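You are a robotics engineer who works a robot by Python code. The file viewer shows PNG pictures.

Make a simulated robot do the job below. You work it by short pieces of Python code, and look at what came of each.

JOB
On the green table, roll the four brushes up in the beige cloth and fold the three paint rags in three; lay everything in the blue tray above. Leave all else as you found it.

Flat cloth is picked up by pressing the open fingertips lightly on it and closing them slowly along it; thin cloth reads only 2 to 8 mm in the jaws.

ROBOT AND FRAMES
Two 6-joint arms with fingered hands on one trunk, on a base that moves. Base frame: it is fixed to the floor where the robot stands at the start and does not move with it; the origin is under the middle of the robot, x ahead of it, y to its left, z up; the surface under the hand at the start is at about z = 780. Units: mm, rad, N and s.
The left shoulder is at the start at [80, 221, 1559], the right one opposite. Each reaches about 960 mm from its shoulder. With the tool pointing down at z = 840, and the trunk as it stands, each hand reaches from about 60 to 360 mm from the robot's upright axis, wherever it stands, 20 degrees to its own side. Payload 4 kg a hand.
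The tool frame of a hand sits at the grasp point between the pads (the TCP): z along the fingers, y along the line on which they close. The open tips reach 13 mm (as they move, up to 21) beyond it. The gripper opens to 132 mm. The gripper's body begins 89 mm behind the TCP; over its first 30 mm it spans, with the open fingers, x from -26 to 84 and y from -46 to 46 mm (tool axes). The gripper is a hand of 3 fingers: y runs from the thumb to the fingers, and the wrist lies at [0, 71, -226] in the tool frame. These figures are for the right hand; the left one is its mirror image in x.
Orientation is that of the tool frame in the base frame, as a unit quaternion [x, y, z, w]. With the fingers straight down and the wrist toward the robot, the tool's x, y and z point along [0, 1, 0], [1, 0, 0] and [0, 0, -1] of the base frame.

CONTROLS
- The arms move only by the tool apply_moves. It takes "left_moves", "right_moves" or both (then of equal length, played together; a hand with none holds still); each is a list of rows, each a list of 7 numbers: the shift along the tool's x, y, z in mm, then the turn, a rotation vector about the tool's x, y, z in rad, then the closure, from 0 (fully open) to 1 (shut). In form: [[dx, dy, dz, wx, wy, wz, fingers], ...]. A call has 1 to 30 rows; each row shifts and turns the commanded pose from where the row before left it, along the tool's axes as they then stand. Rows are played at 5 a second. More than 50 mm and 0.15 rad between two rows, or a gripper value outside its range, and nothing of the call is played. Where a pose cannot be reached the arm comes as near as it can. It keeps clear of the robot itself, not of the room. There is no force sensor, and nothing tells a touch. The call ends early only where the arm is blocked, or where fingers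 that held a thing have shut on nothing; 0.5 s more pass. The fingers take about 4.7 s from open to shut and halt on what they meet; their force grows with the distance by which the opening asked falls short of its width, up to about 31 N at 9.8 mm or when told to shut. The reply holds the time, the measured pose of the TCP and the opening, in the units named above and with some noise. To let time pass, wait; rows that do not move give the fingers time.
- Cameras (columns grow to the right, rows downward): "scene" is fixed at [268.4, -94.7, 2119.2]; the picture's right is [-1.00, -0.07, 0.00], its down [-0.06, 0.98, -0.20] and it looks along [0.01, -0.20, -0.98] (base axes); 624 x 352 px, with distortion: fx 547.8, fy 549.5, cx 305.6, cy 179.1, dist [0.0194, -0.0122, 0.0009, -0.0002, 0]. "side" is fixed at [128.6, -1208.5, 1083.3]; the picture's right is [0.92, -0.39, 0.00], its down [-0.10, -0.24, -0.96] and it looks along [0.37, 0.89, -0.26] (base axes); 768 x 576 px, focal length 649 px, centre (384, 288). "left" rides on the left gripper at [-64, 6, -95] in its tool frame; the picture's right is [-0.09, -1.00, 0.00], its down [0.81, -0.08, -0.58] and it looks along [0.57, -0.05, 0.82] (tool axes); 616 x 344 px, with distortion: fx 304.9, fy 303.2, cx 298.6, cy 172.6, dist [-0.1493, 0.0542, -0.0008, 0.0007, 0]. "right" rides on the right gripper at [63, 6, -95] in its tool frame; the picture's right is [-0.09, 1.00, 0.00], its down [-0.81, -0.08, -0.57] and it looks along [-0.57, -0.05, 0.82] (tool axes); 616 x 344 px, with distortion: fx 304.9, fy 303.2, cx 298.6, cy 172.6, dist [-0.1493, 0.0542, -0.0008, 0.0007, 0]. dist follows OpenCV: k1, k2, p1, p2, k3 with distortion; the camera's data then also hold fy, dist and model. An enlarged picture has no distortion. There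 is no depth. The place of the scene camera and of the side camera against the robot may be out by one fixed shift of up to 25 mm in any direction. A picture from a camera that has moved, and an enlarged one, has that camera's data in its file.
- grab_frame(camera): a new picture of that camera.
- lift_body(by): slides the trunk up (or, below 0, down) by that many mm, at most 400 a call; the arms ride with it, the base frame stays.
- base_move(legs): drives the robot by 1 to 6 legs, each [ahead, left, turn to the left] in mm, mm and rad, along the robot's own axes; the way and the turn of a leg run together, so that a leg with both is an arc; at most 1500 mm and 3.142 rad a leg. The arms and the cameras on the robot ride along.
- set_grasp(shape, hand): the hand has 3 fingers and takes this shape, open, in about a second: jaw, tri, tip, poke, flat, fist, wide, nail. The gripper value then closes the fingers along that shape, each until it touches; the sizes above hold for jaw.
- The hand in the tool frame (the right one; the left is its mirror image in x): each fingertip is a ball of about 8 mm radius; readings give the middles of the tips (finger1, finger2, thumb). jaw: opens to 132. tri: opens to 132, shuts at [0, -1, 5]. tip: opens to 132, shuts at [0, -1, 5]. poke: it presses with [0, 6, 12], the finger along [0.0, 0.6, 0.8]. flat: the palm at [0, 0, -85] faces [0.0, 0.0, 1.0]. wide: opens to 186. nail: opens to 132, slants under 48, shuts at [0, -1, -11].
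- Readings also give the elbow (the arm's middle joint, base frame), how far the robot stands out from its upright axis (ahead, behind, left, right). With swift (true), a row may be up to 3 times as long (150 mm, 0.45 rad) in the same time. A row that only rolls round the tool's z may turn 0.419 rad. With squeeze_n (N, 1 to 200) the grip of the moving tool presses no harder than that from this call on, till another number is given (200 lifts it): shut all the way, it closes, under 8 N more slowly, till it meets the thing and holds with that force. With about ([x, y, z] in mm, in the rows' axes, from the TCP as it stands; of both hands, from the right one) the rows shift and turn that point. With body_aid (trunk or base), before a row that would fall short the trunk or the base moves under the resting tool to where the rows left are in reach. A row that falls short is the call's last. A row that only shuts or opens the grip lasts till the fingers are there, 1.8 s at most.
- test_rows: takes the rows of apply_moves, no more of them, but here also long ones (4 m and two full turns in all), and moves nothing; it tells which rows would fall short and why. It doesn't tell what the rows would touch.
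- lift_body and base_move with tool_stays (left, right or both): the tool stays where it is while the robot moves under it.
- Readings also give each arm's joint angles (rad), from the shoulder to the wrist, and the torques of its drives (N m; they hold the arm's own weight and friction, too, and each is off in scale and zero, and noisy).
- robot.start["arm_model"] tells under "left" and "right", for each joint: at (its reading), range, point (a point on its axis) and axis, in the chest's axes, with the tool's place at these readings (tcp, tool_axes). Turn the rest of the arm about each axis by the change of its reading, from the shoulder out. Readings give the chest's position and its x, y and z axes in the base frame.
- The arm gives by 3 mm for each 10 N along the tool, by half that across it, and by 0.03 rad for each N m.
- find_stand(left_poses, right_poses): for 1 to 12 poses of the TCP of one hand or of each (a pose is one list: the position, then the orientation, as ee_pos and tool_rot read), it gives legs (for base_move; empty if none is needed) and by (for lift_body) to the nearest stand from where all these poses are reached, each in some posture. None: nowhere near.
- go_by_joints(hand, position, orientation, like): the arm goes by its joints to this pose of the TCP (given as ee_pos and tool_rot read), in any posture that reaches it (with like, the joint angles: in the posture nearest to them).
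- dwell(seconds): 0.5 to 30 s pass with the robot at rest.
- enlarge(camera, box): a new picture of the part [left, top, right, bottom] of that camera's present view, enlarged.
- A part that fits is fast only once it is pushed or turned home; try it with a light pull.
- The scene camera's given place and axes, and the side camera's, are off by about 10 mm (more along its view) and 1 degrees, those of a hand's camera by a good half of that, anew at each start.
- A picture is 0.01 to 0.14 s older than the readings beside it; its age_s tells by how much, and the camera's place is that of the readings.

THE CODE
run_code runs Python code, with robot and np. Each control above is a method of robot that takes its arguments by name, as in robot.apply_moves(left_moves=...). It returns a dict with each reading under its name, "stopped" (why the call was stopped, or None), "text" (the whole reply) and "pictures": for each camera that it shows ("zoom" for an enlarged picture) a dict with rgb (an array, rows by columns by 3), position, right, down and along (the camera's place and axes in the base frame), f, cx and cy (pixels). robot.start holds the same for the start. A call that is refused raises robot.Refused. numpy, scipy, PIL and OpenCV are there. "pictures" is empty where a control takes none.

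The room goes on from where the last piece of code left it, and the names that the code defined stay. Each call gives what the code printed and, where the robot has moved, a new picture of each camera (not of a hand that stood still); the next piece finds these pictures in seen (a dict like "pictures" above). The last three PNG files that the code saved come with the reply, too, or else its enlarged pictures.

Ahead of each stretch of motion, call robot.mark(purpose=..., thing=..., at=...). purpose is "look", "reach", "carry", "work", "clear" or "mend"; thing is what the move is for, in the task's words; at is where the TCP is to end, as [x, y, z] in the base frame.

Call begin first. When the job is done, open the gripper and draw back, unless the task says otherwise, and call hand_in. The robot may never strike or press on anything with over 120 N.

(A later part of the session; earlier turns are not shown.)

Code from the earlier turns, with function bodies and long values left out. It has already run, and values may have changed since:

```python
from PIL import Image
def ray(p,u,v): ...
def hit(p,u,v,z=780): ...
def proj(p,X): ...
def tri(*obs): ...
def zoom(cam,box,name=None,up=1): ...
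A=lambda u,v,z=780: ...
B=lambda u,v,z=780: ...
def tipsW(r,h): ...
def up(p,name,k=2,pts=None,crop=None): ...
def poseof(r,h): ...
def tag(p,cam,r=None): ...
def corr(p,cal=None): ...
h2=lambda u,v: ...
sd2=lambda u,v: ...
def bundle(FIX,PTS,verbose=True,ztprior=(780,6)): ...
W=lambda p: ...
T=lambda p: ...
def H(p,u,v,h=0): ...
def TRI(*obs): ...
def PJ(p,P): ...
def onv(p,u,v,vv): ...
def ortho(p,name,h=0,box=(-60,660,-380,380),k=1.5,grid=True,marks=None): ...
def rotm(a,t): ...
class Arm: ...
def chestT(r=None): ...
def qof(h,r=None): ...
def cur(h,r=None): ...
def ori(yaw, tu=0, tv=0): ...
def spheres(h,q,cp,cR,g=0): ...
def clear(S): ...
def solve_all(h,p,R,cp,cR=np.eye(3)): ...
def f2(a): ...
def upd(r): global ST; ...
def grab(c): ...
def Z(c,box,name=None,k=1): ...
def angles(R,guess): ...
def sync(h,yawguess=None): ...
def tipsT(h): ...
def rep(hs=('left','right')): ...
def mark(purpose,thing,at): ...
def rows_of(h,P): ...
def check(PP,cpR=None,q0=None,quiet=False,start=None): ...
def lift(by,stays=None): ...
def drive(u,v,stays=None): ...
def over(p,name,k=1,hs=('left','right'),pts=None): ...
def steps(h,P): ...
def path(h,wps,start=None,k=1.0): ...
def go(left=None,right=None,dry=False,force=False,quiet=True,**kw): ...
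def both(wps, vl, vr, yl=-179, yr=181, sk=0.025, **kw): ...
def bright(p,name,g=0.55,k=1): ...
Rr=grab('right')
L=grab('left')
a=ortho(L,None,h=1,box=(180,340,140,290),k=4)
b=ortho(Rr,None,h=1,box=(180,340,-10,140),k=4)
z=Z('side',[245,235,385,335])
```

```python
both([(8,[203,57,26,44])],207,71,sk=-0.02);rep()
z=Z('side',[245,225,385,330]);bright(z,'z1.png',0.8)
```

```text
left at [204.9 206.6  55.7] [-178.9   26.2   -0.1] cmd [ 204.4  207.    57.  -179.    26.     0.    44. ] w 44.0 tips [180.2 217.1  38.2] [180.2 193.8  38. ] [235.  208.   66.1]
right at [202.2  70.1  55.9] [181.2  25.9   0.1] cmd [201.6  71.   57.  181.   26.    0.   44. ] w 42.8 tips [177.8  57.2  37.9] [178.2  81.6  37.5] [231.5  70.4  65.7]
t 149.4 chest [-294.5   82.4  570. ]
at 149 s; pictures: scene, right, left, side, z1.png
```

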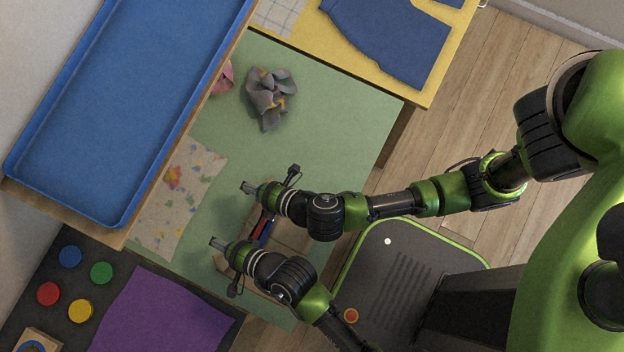

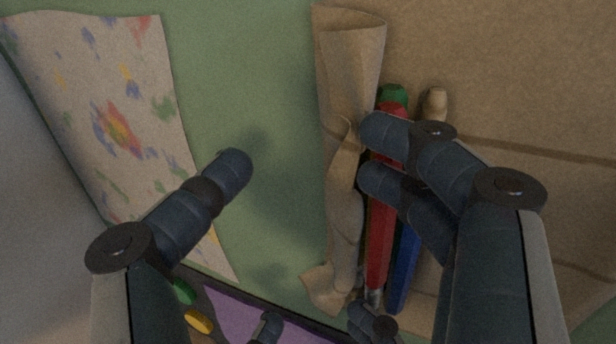

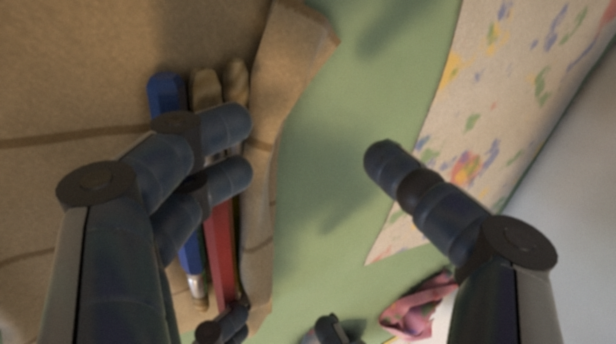

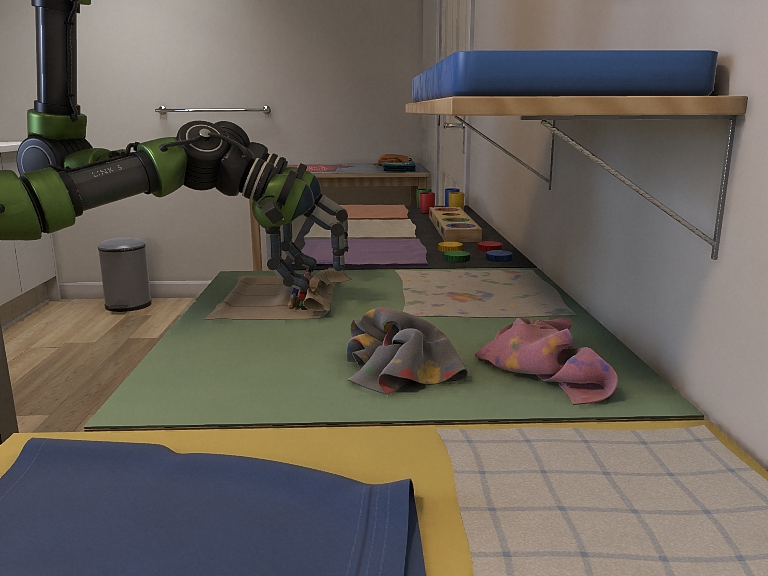

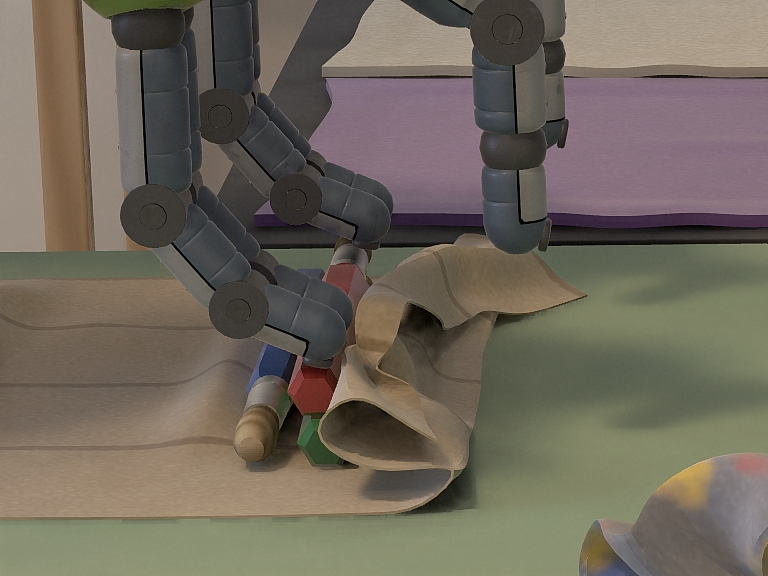

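```python
zs=Z('side',[280,255,355,325]);bright(zs,'z1.png',0.75)
zr=Z('right',[230,0,450,344]);bright(zr,'z2.png',0.7,2)
zl=Z('left',[150,0,400,344]);bright(zl,'z3.png',0.7,2)
```

```text
at 149 s; pictures: z1.png, z2.png, z3.png
```

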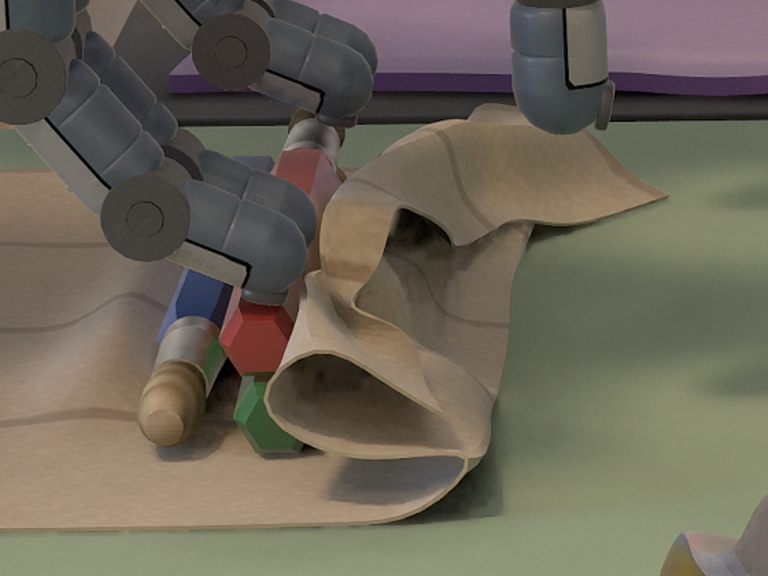

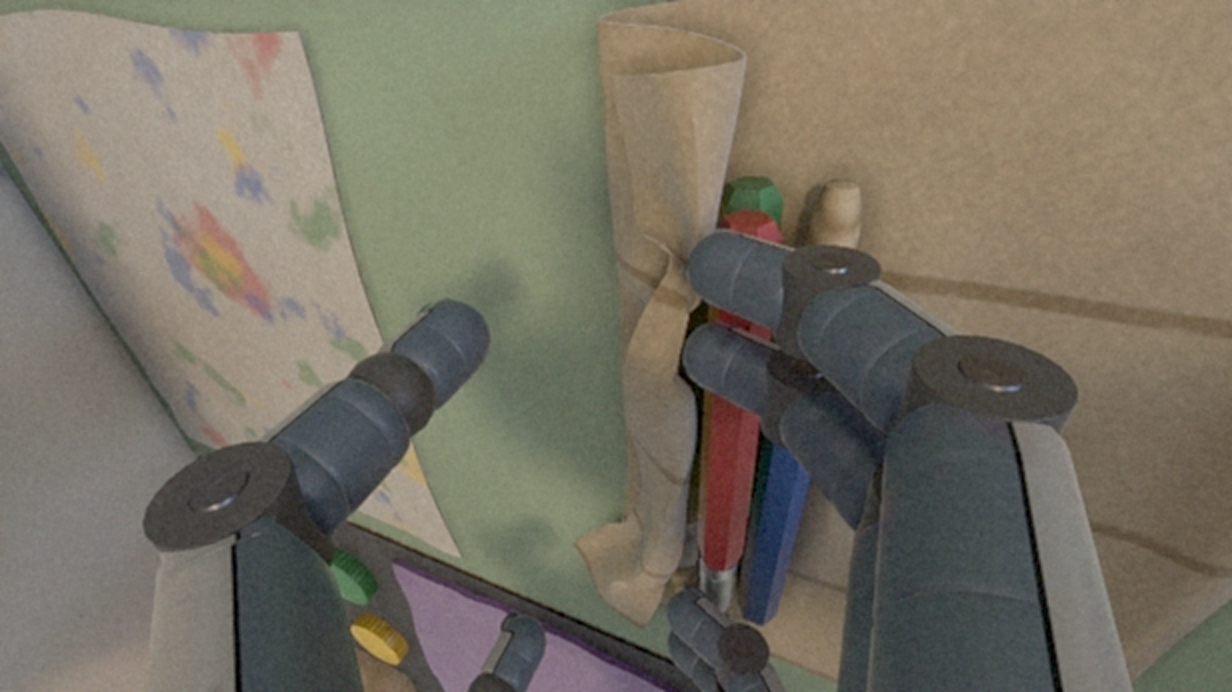

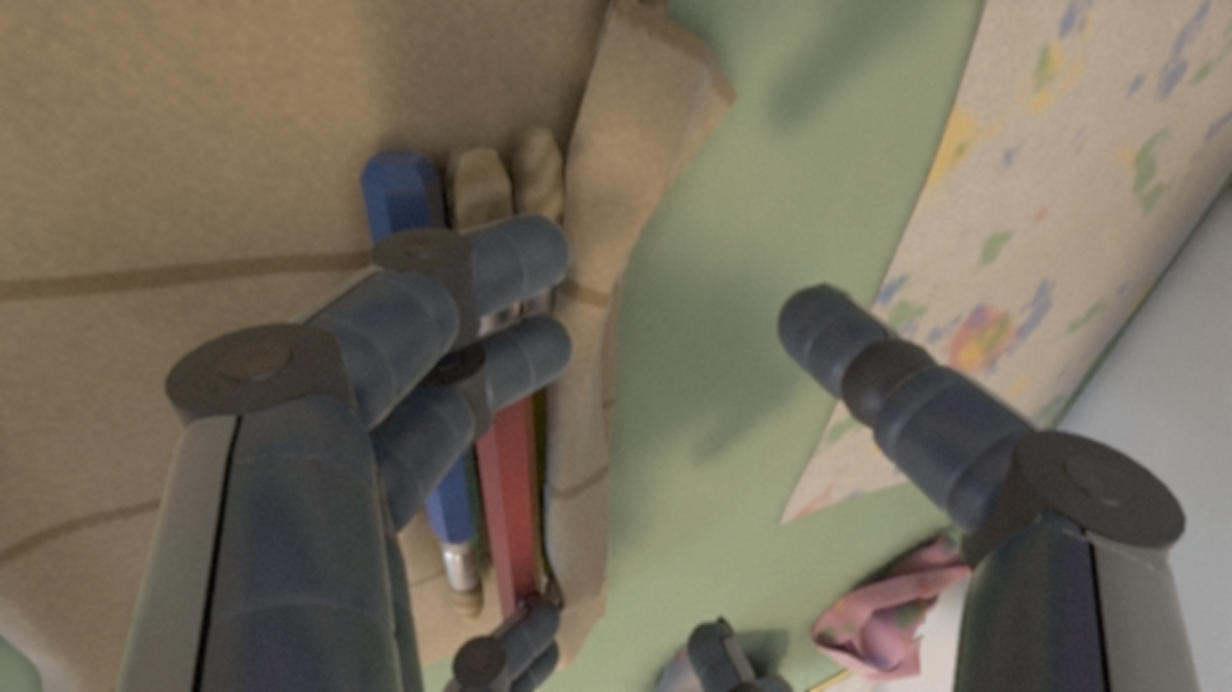

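```python
mark('work','beige cloth, stroke the inner turn over the brushes',[95,139,42])
th=lambda u,h:[u-36.7,h+10.6,-10,60]
both([(3,[203,64,10,52]),(4,th(236,29)),(3,th(214,30)),(2,th(199,39)),(2,th(185,44.5)),(2,th(170,43))],207,71,sk=-0.04,quiet=False);rep()
z=Z('side',[245,235,385,335]);bright(z,'z1.png',0.8)
```

```text
left n 16 step 9 0.114 unreach [] margin [1.53 0.89 0.51 2.40 0.54 0.11] |q5|min 0.79 dq 0.15 clear 68 knuckle/table @6 qend [-0.28 -0.09 2.05 -0.16 -1.46 -2.85]
right n 16 step 9 0.114 unreach [] margin [1.19 1.05 0.65 2.14 0.51 0.32] |q5|min 0.95 dq 0.14 clear 68 knuckle/table @6 qend [-0.59 0.04 1.91 -0.26 -1.50 -2.62]
arms 14 wrist/wrist @6
left at [136.4 206.3  52.7] [-178.6   -9.9   -0. ] cmd [ 136.   207.    53.6 -179.   -10.     0.    60. ] w 59.2 tips [ 98.5 217.1  54. ] [100.  193.3  53.5] [174.  206.9  41.5]
right at [130.7  69.8  52.9] [181.1 -10.2  -0.1] cmd [130.6  71.   53.6 181.  -10.    0.   60. ] w 59.2 tips [93.9 56.8 54. ] [92.  80.5 53.4] [167.4  71.4  42.8]
t 153.1 chest [-293.9   82.4  570. ]
at 153 s; pictures: scene, right, left, side, z1.png
```

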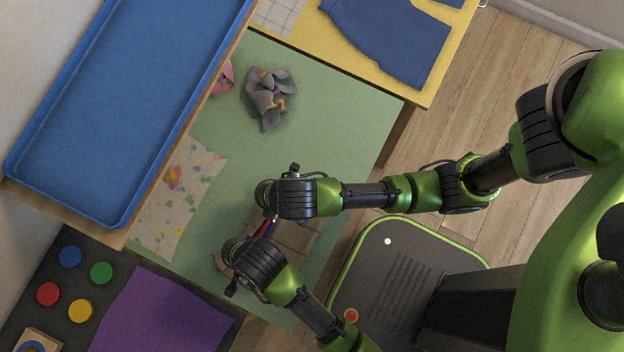

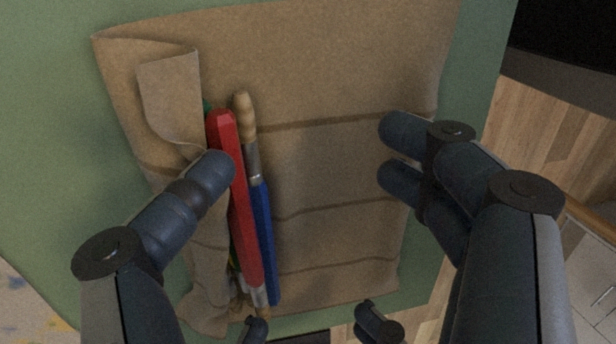

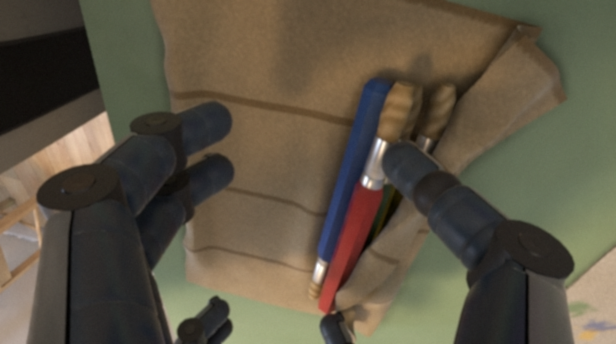

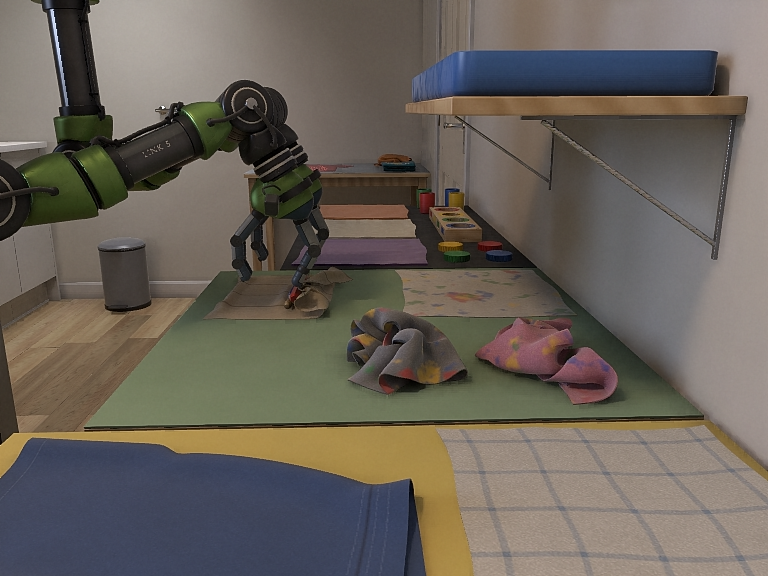

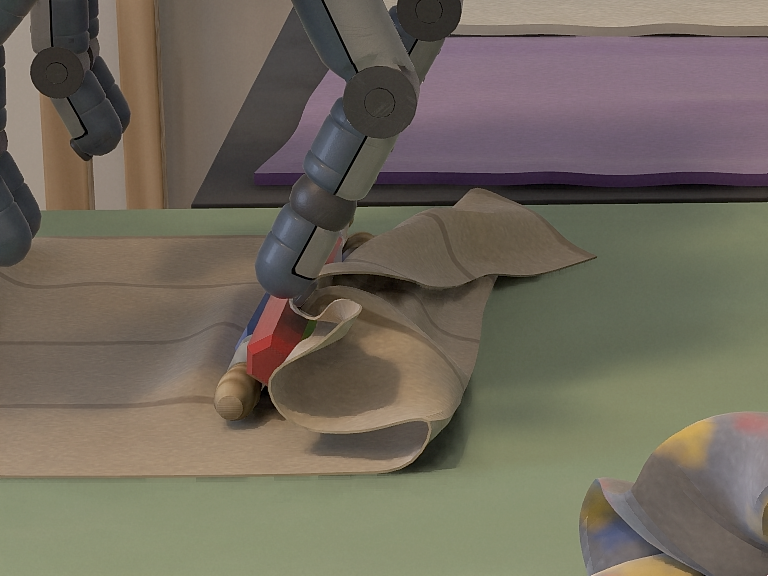

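```python
zs=Z('side',[280,255,360,325]);bright(zs,'z1.png',0.75)
Rr=grab('right');L=grab('left')
a=ortho(L,None,h=28,box=(120,280,140,290),k=4);b=ortho(Rr,None,h=28,box=(120,280,-10,140),k=4)
Image.fromarray(np.hstack([a,b])).save('z2.png')
zz=Z('scene',[190,160,310,300]);ortho(zz,'z3.png',h=20,box=(20,300,-10,300),k=3);
```

```text
at 153 s; pictures: z1.png, z2.png, z3.png
```

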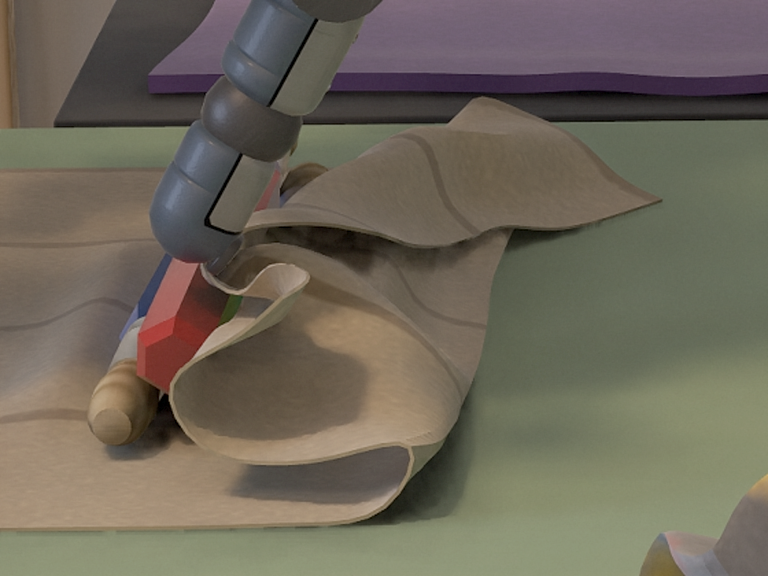

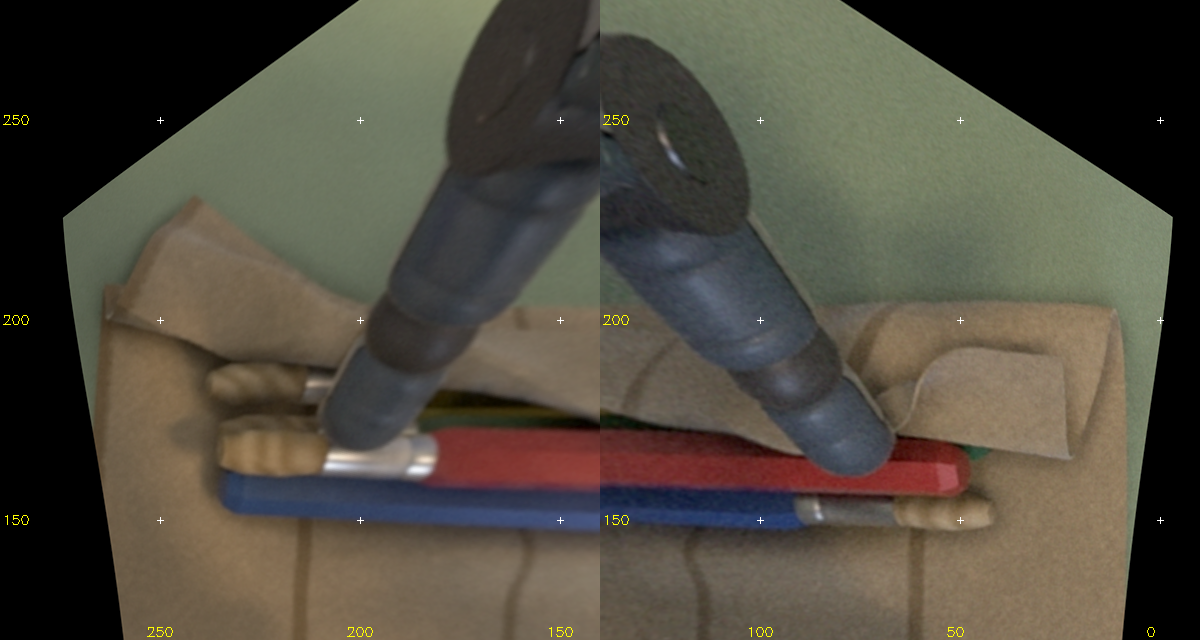

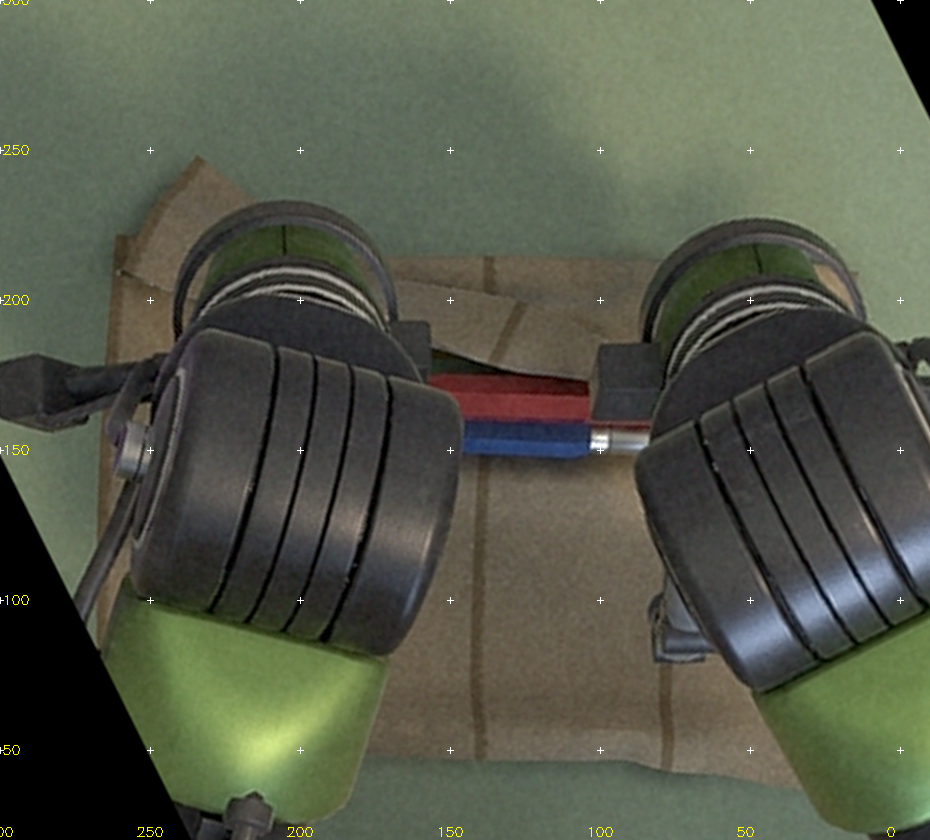

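```python
print('L corner',TRI((zs,661,200),(L,566,98)))
print('L peak',TRI((zs,482,98),(L,518,28)))
print('R corner',TRI((zs,308,278),(Rr,137,68)))
print('R crest',TRI((zs,172,392),(Rr,197,50)))
print('R wall',TRI((zs,412,448),(Rr,92,37)))
zl=Z('left',[360,0,616,200]);bright(zl,'z2.png',0.75,2)
zr=Z('right',[60,10,300,200]);bright(zr,'z1.png',0.75,2)
```

```text
L corner (array([251.1, 235.7,   0.5]), array([0.1, 0.1]))
L peak (array([209.6, 262.2,  16.1]), array([2.6, 2.6]))
R corner (array([189. ,  23.9,  40.7]), array([3.5, 3.5]))
R crest (array([167. ,  24. ,  21.5]), array([0.7, 0.7]))
R wall (array([209.5,  13.3,  13.7]), array([0.8, 0.8]))
at 153 s; pictures: z2.png, z1.png
```

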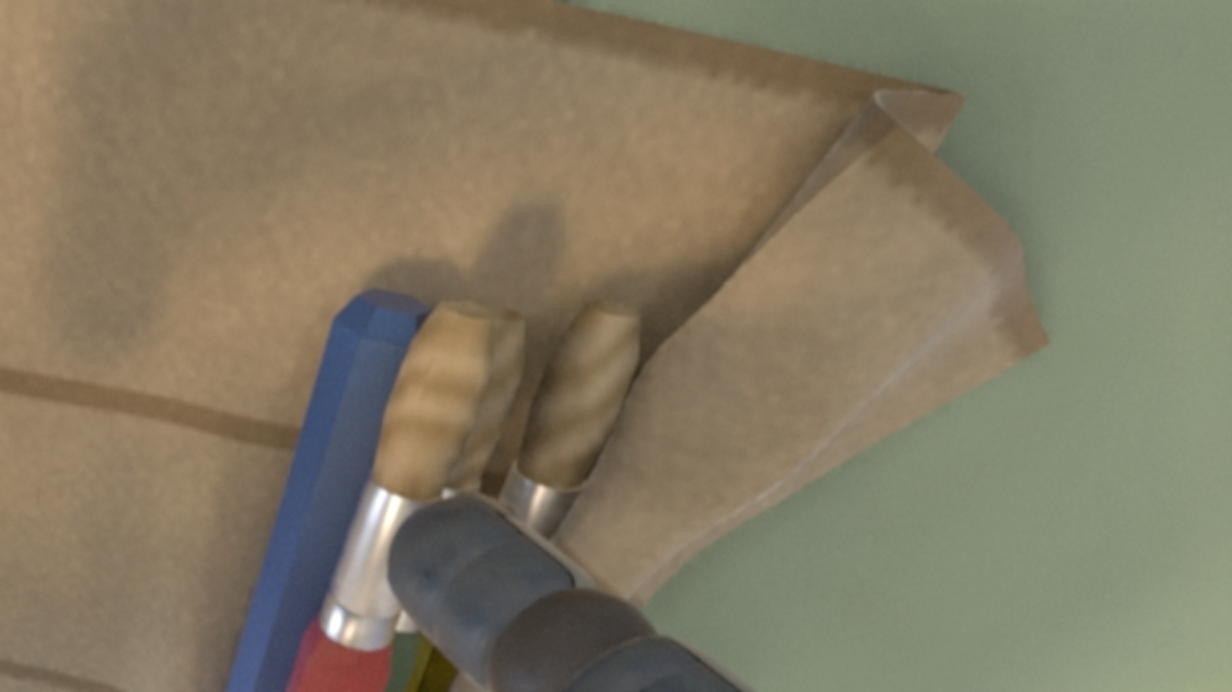

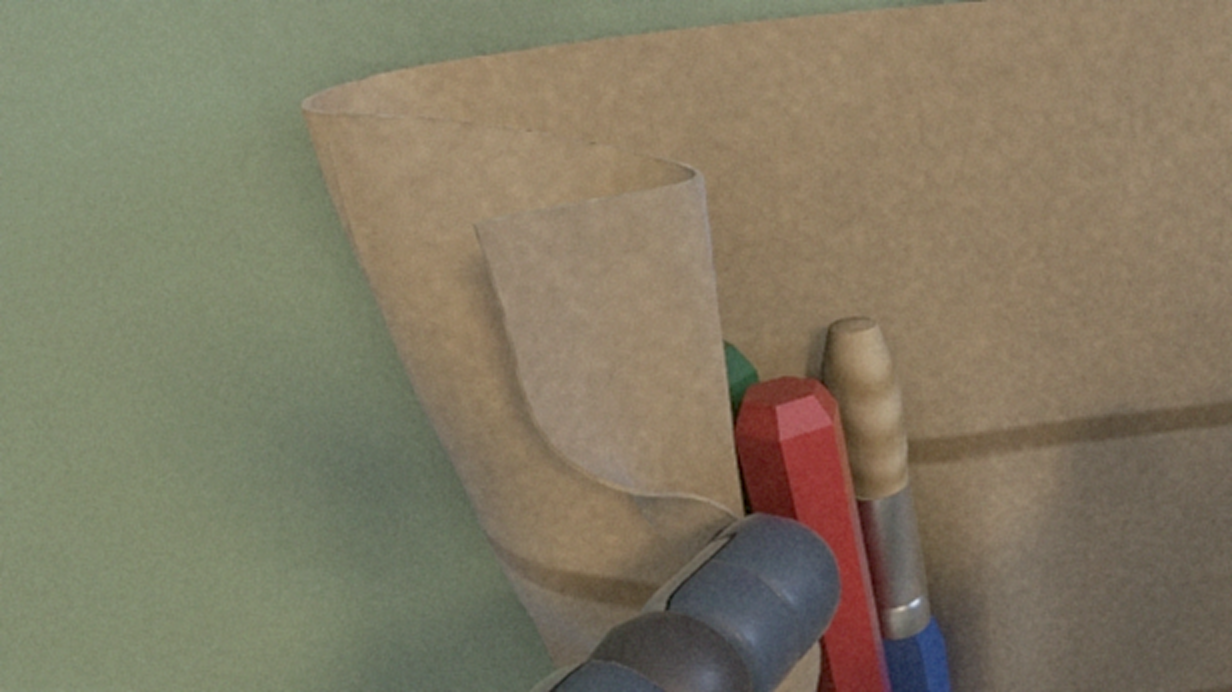

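```python
mark('mend','far corners of the beige cloth',[205,134,25])
go(left=[(2,[140,210,66,-179,-8,0,52]),(5,[228,234,48,-179,-1,0,26]),(3,[235,236,24,-179,-1,0,23])],
   right=[(2,[132,68,68,181,-8,0,54]),(5,[178,33,66,181,0,0,36]),(3,[181,31,37,181,0,0,34])],quiet=False);rep()
zs=Z('side',[260,245,370,325]);bright(zs,'z1.png',0.75)
```

```text
left n 10 step 25 0.032 unreach [] margin [1.59 1.05 0.47 2.70 0.54 0.06] |q5|min 1.17 dq 0.06 clear 61 knuckle/table @9 qend [-0.16 0.03 1.81 -0.13 -1.17 -2.94]
right n 10 step 16 0.036 unreach [] margin [1.27 1.14 0.59 2.56 0.50 0.30] |q5|min 1.25 dq 0.05 clear 75 knuckle/table @9 qend [-0.49 -0.01 1.89 -0.30 -1.25 -2.69]
arms 16 wrist/wrist @0
left at [235.1 236.   23. ] [-178.7   -1.    -0.1] cmd [ 235.  236.   24. -179.   -1.    0.   23.] w 22.6 tips [215.7 247.5  17. ] [216.4 223.8  17.8] [256.5 235.8  18.3]
right at [181.2  29.4  36. ] [181.1  -0.2  -0. ] cmd [181.  31.  37. 181.   0.   0.  34.] w 35.2 tips [156.   17.   30.3] [155.9  41.2  31.4] [207.2  29.7  31.8]
t 155.7 chest [-293.6   82.3  570. ]
at 156 s; pictures: scene, right, left, side, z1.png
```

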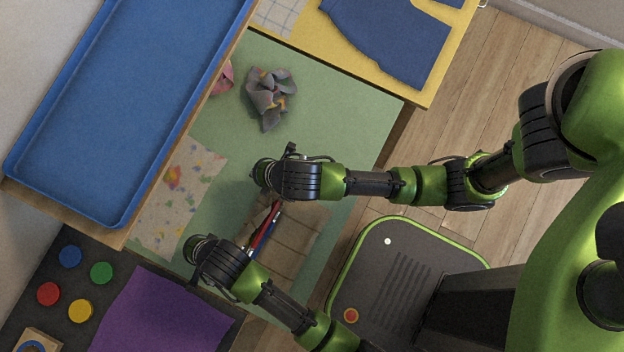

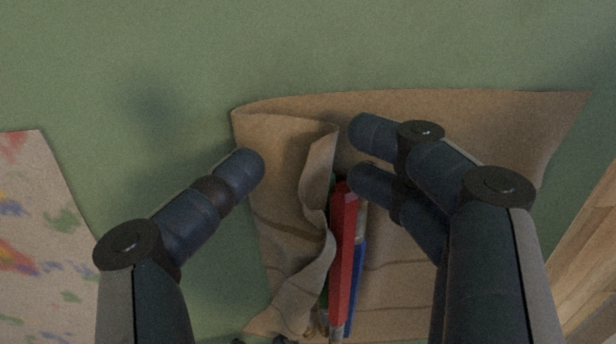

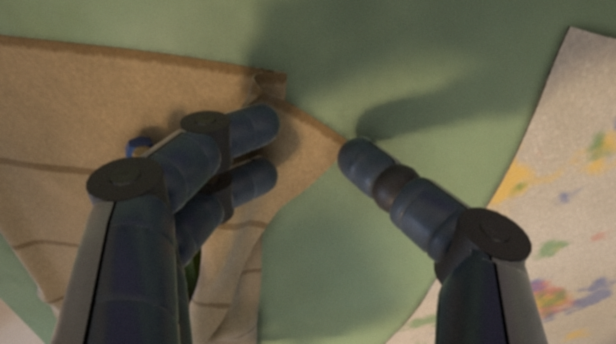

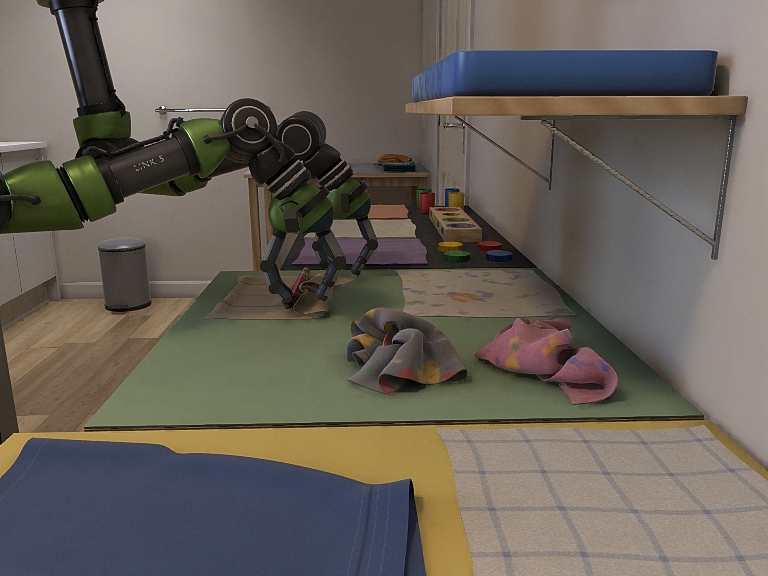

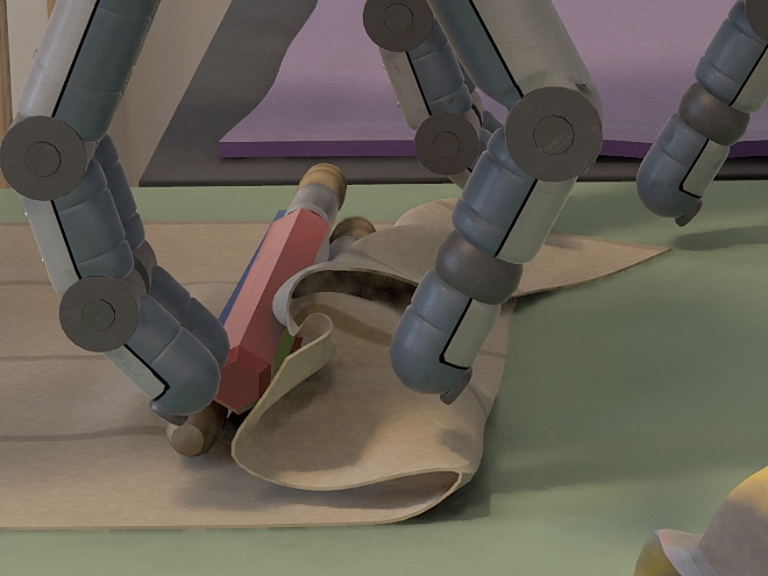

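```python
go(left=[(3,[235,236,12.5,-179,0,0,23]),(9,[233,236,12.5,-179,0,0,0])],right=[(3,[181,31,37.5,181,0,0,30]),(9,[180,31,37.5,181,0,0,0])]);rep()
zs=Z('side',[260,245,370,325]);bright(zs,'z1.png',0.75)
```

```text
left at [233.9 235.5  14.3] [-178.7    0.2    0. ] cmd [ 233.   236.    12.5 -179.     0.     0.     0. ] w 4.0 tips [227.7 246.7  11.1] [232.4 224.   12.3] [235.  235.6  15.1]
right at [180.6  29.8  36.3] [181.1  -0.2  -0. ] cmd [180.   31.   37.5 181.    0.    0.    0. ] w 5.0 tips [176.3  17.6  33.3] [174.7  42.   34. ] [181.   29.9  37.2]
t 159.8 chest [-294.3   82.1  570. ]
at 160 s; pictures: scene, right, left, side, z1.png
```

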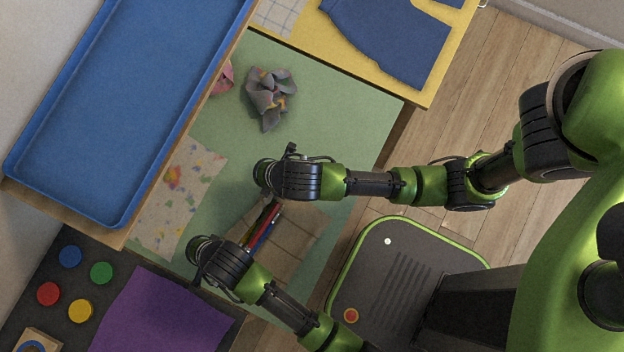

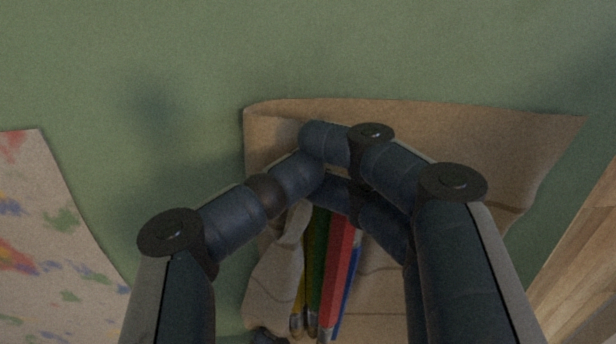

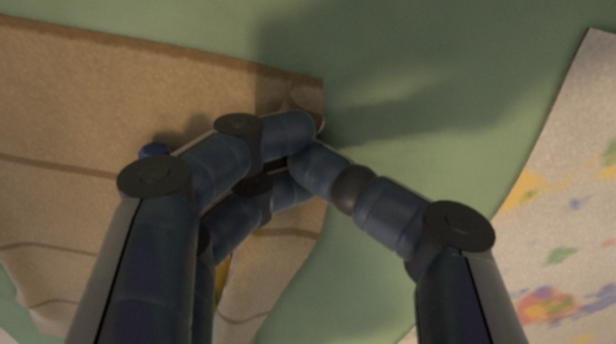

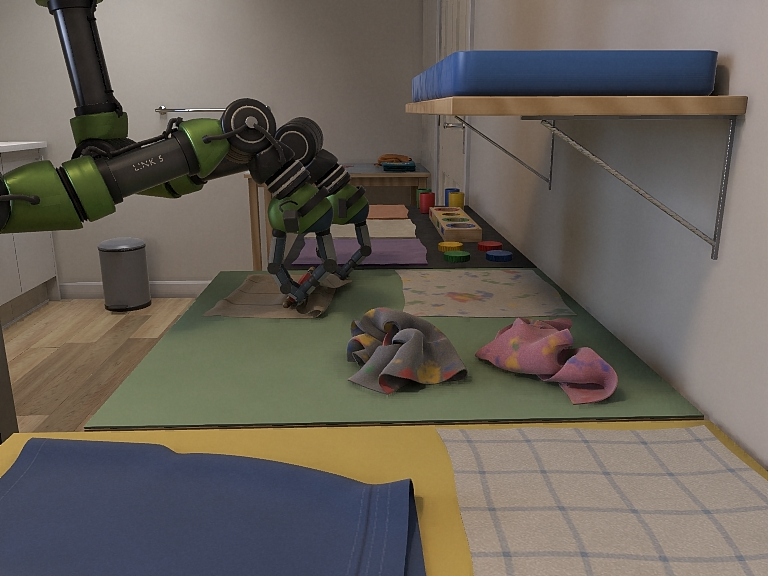

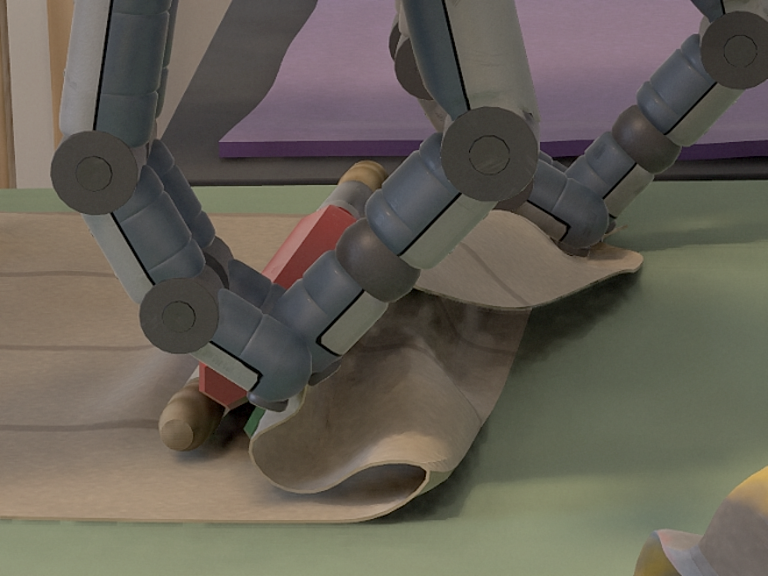

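```python
zl=Z('left',[200,40,400,260]);bright(zl,'z2.png',0.55,2)
zs=Z('side',[320,255,370,295]);bright(zs,'z1.png',0.7)
```

```text
at 160 s; pictures: z2.png, z1.png
```

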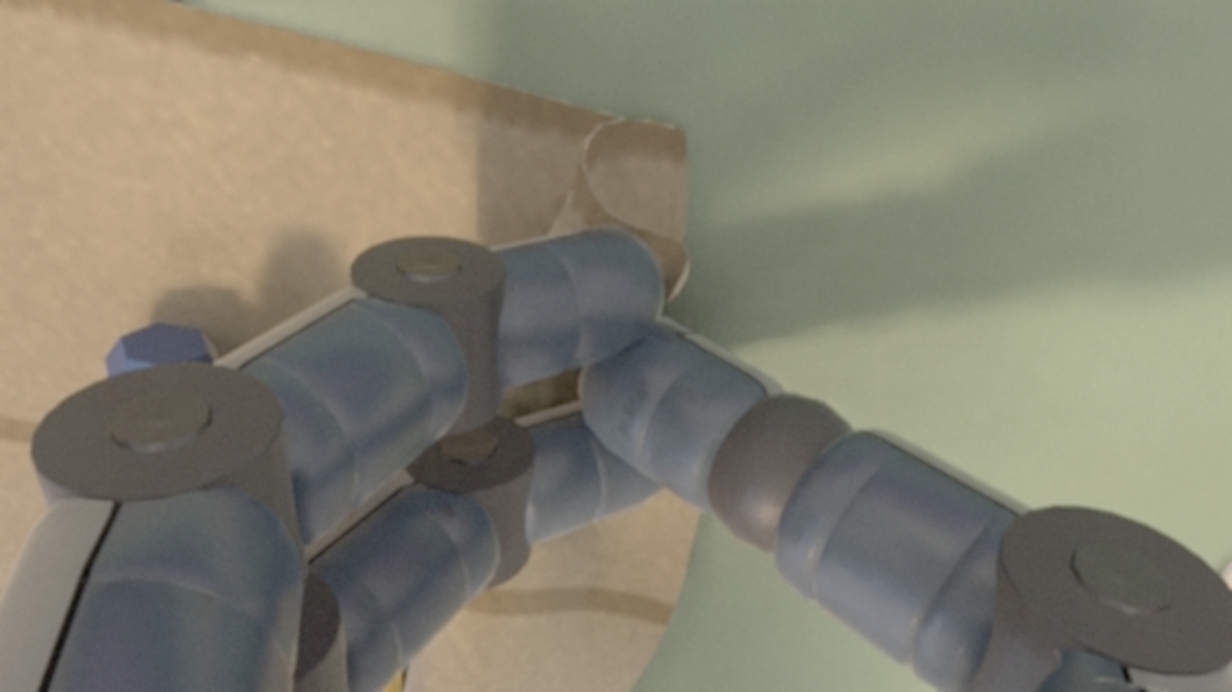

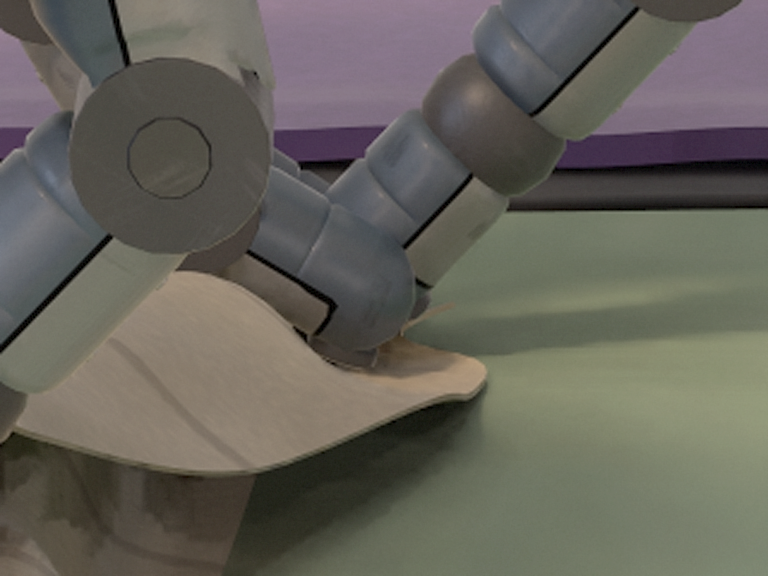

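```python
mark('work','beige cloth, inner turn over the brushes',[210,134,62])
go(left=[(3,[231,240,32]),(4,[224,250,60])],right=[(3,[190,24,50]),(4,[204,16,64])],quiet=False);rep()
zs=Z('side',[250,225,380,330]);bright(zs,'z1.png',0.75)
```

```text
left n 7 step 10 0.000 unreach [] margin [1.71 1.15 0.62 2.72 0.75 0.02] |q5|min 1.13 dq 0.03 clear 54 knuckle/table @0 qend [-0.13 0.00 1.94 -0.11 -1.26 -2.98]
right n 7 step 7 0.000 unreach [] margin [1.38 1.14 0.66 2.57 0.71 0.24] |q5|min 1.25 dq 0.02 clear 78 knuckle/table @0 qend [-0.43 0.05 1.91 -0.26 -1.30 -2.77]
arms 94 wrist/wrist @0
left at [223.8 249.7  58.6] [-178.7   -0.1   -0.1] cmd [ 224.  250.   60. -179.    0.    0.    0.] w 3.2 tips [218.4 262.1  55. ] [222.6 237.4  57.1] [222.3 250.   60.3]
right at [204.2  15.2  62.5] [181.1  -0.2  -0. ] cmd [204.  16.  64. 181.   0.   0.   0.] w 4.2 tips [199.8   3.   59.5] [199.   27.6  59.7] [204.6  15.3  63.4]
t 161.7 chest [-293.5   82.3  570. ]
at 162 s; pictures: scene, right, left, side, z1.png
```

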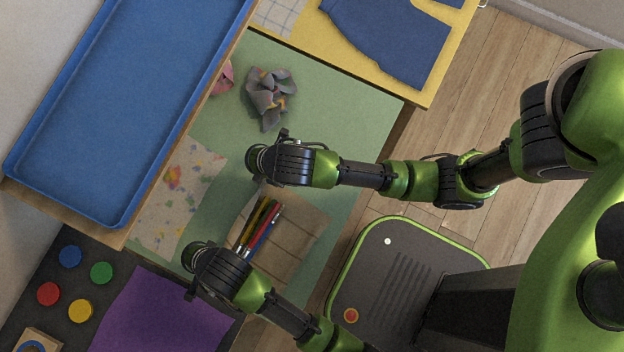

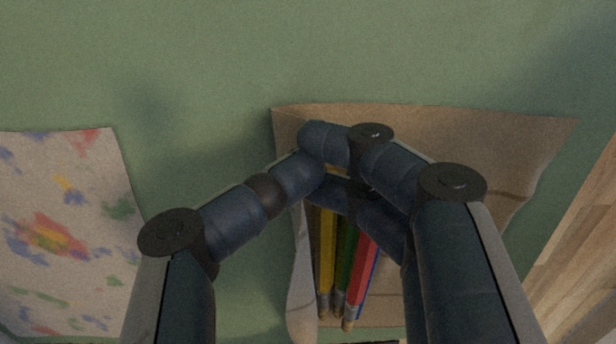

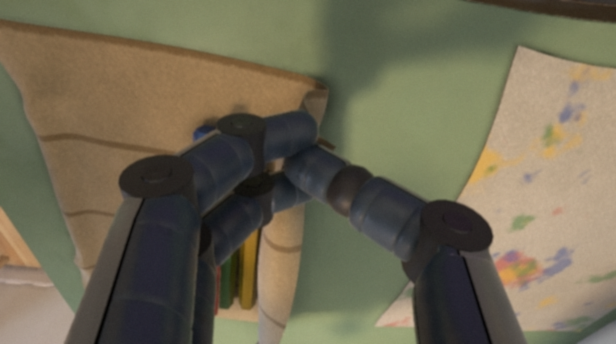

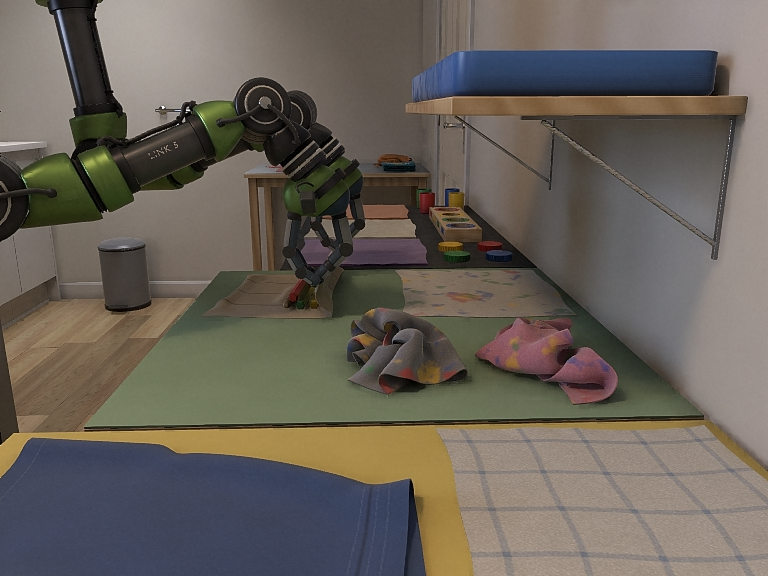

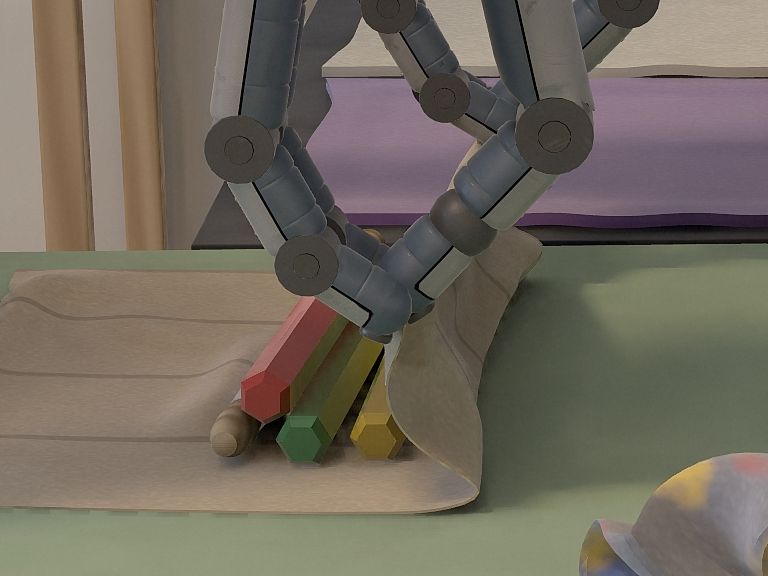

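```python
zz=Z('scene',[190,160,340,300]);ortho(zz,'z3.png',h=10,box=(20,300,-20,300),k=3);
zr=Z('right',[220,150,420,344]);bright(zr,'z2.png',0.6,2)
zl=Z('left',[180,60,400,344]);bright(zl,'z1.png',0.6,2)
```

```text
at 162 s; pictures: z3.png, z2.png, z1.png
```

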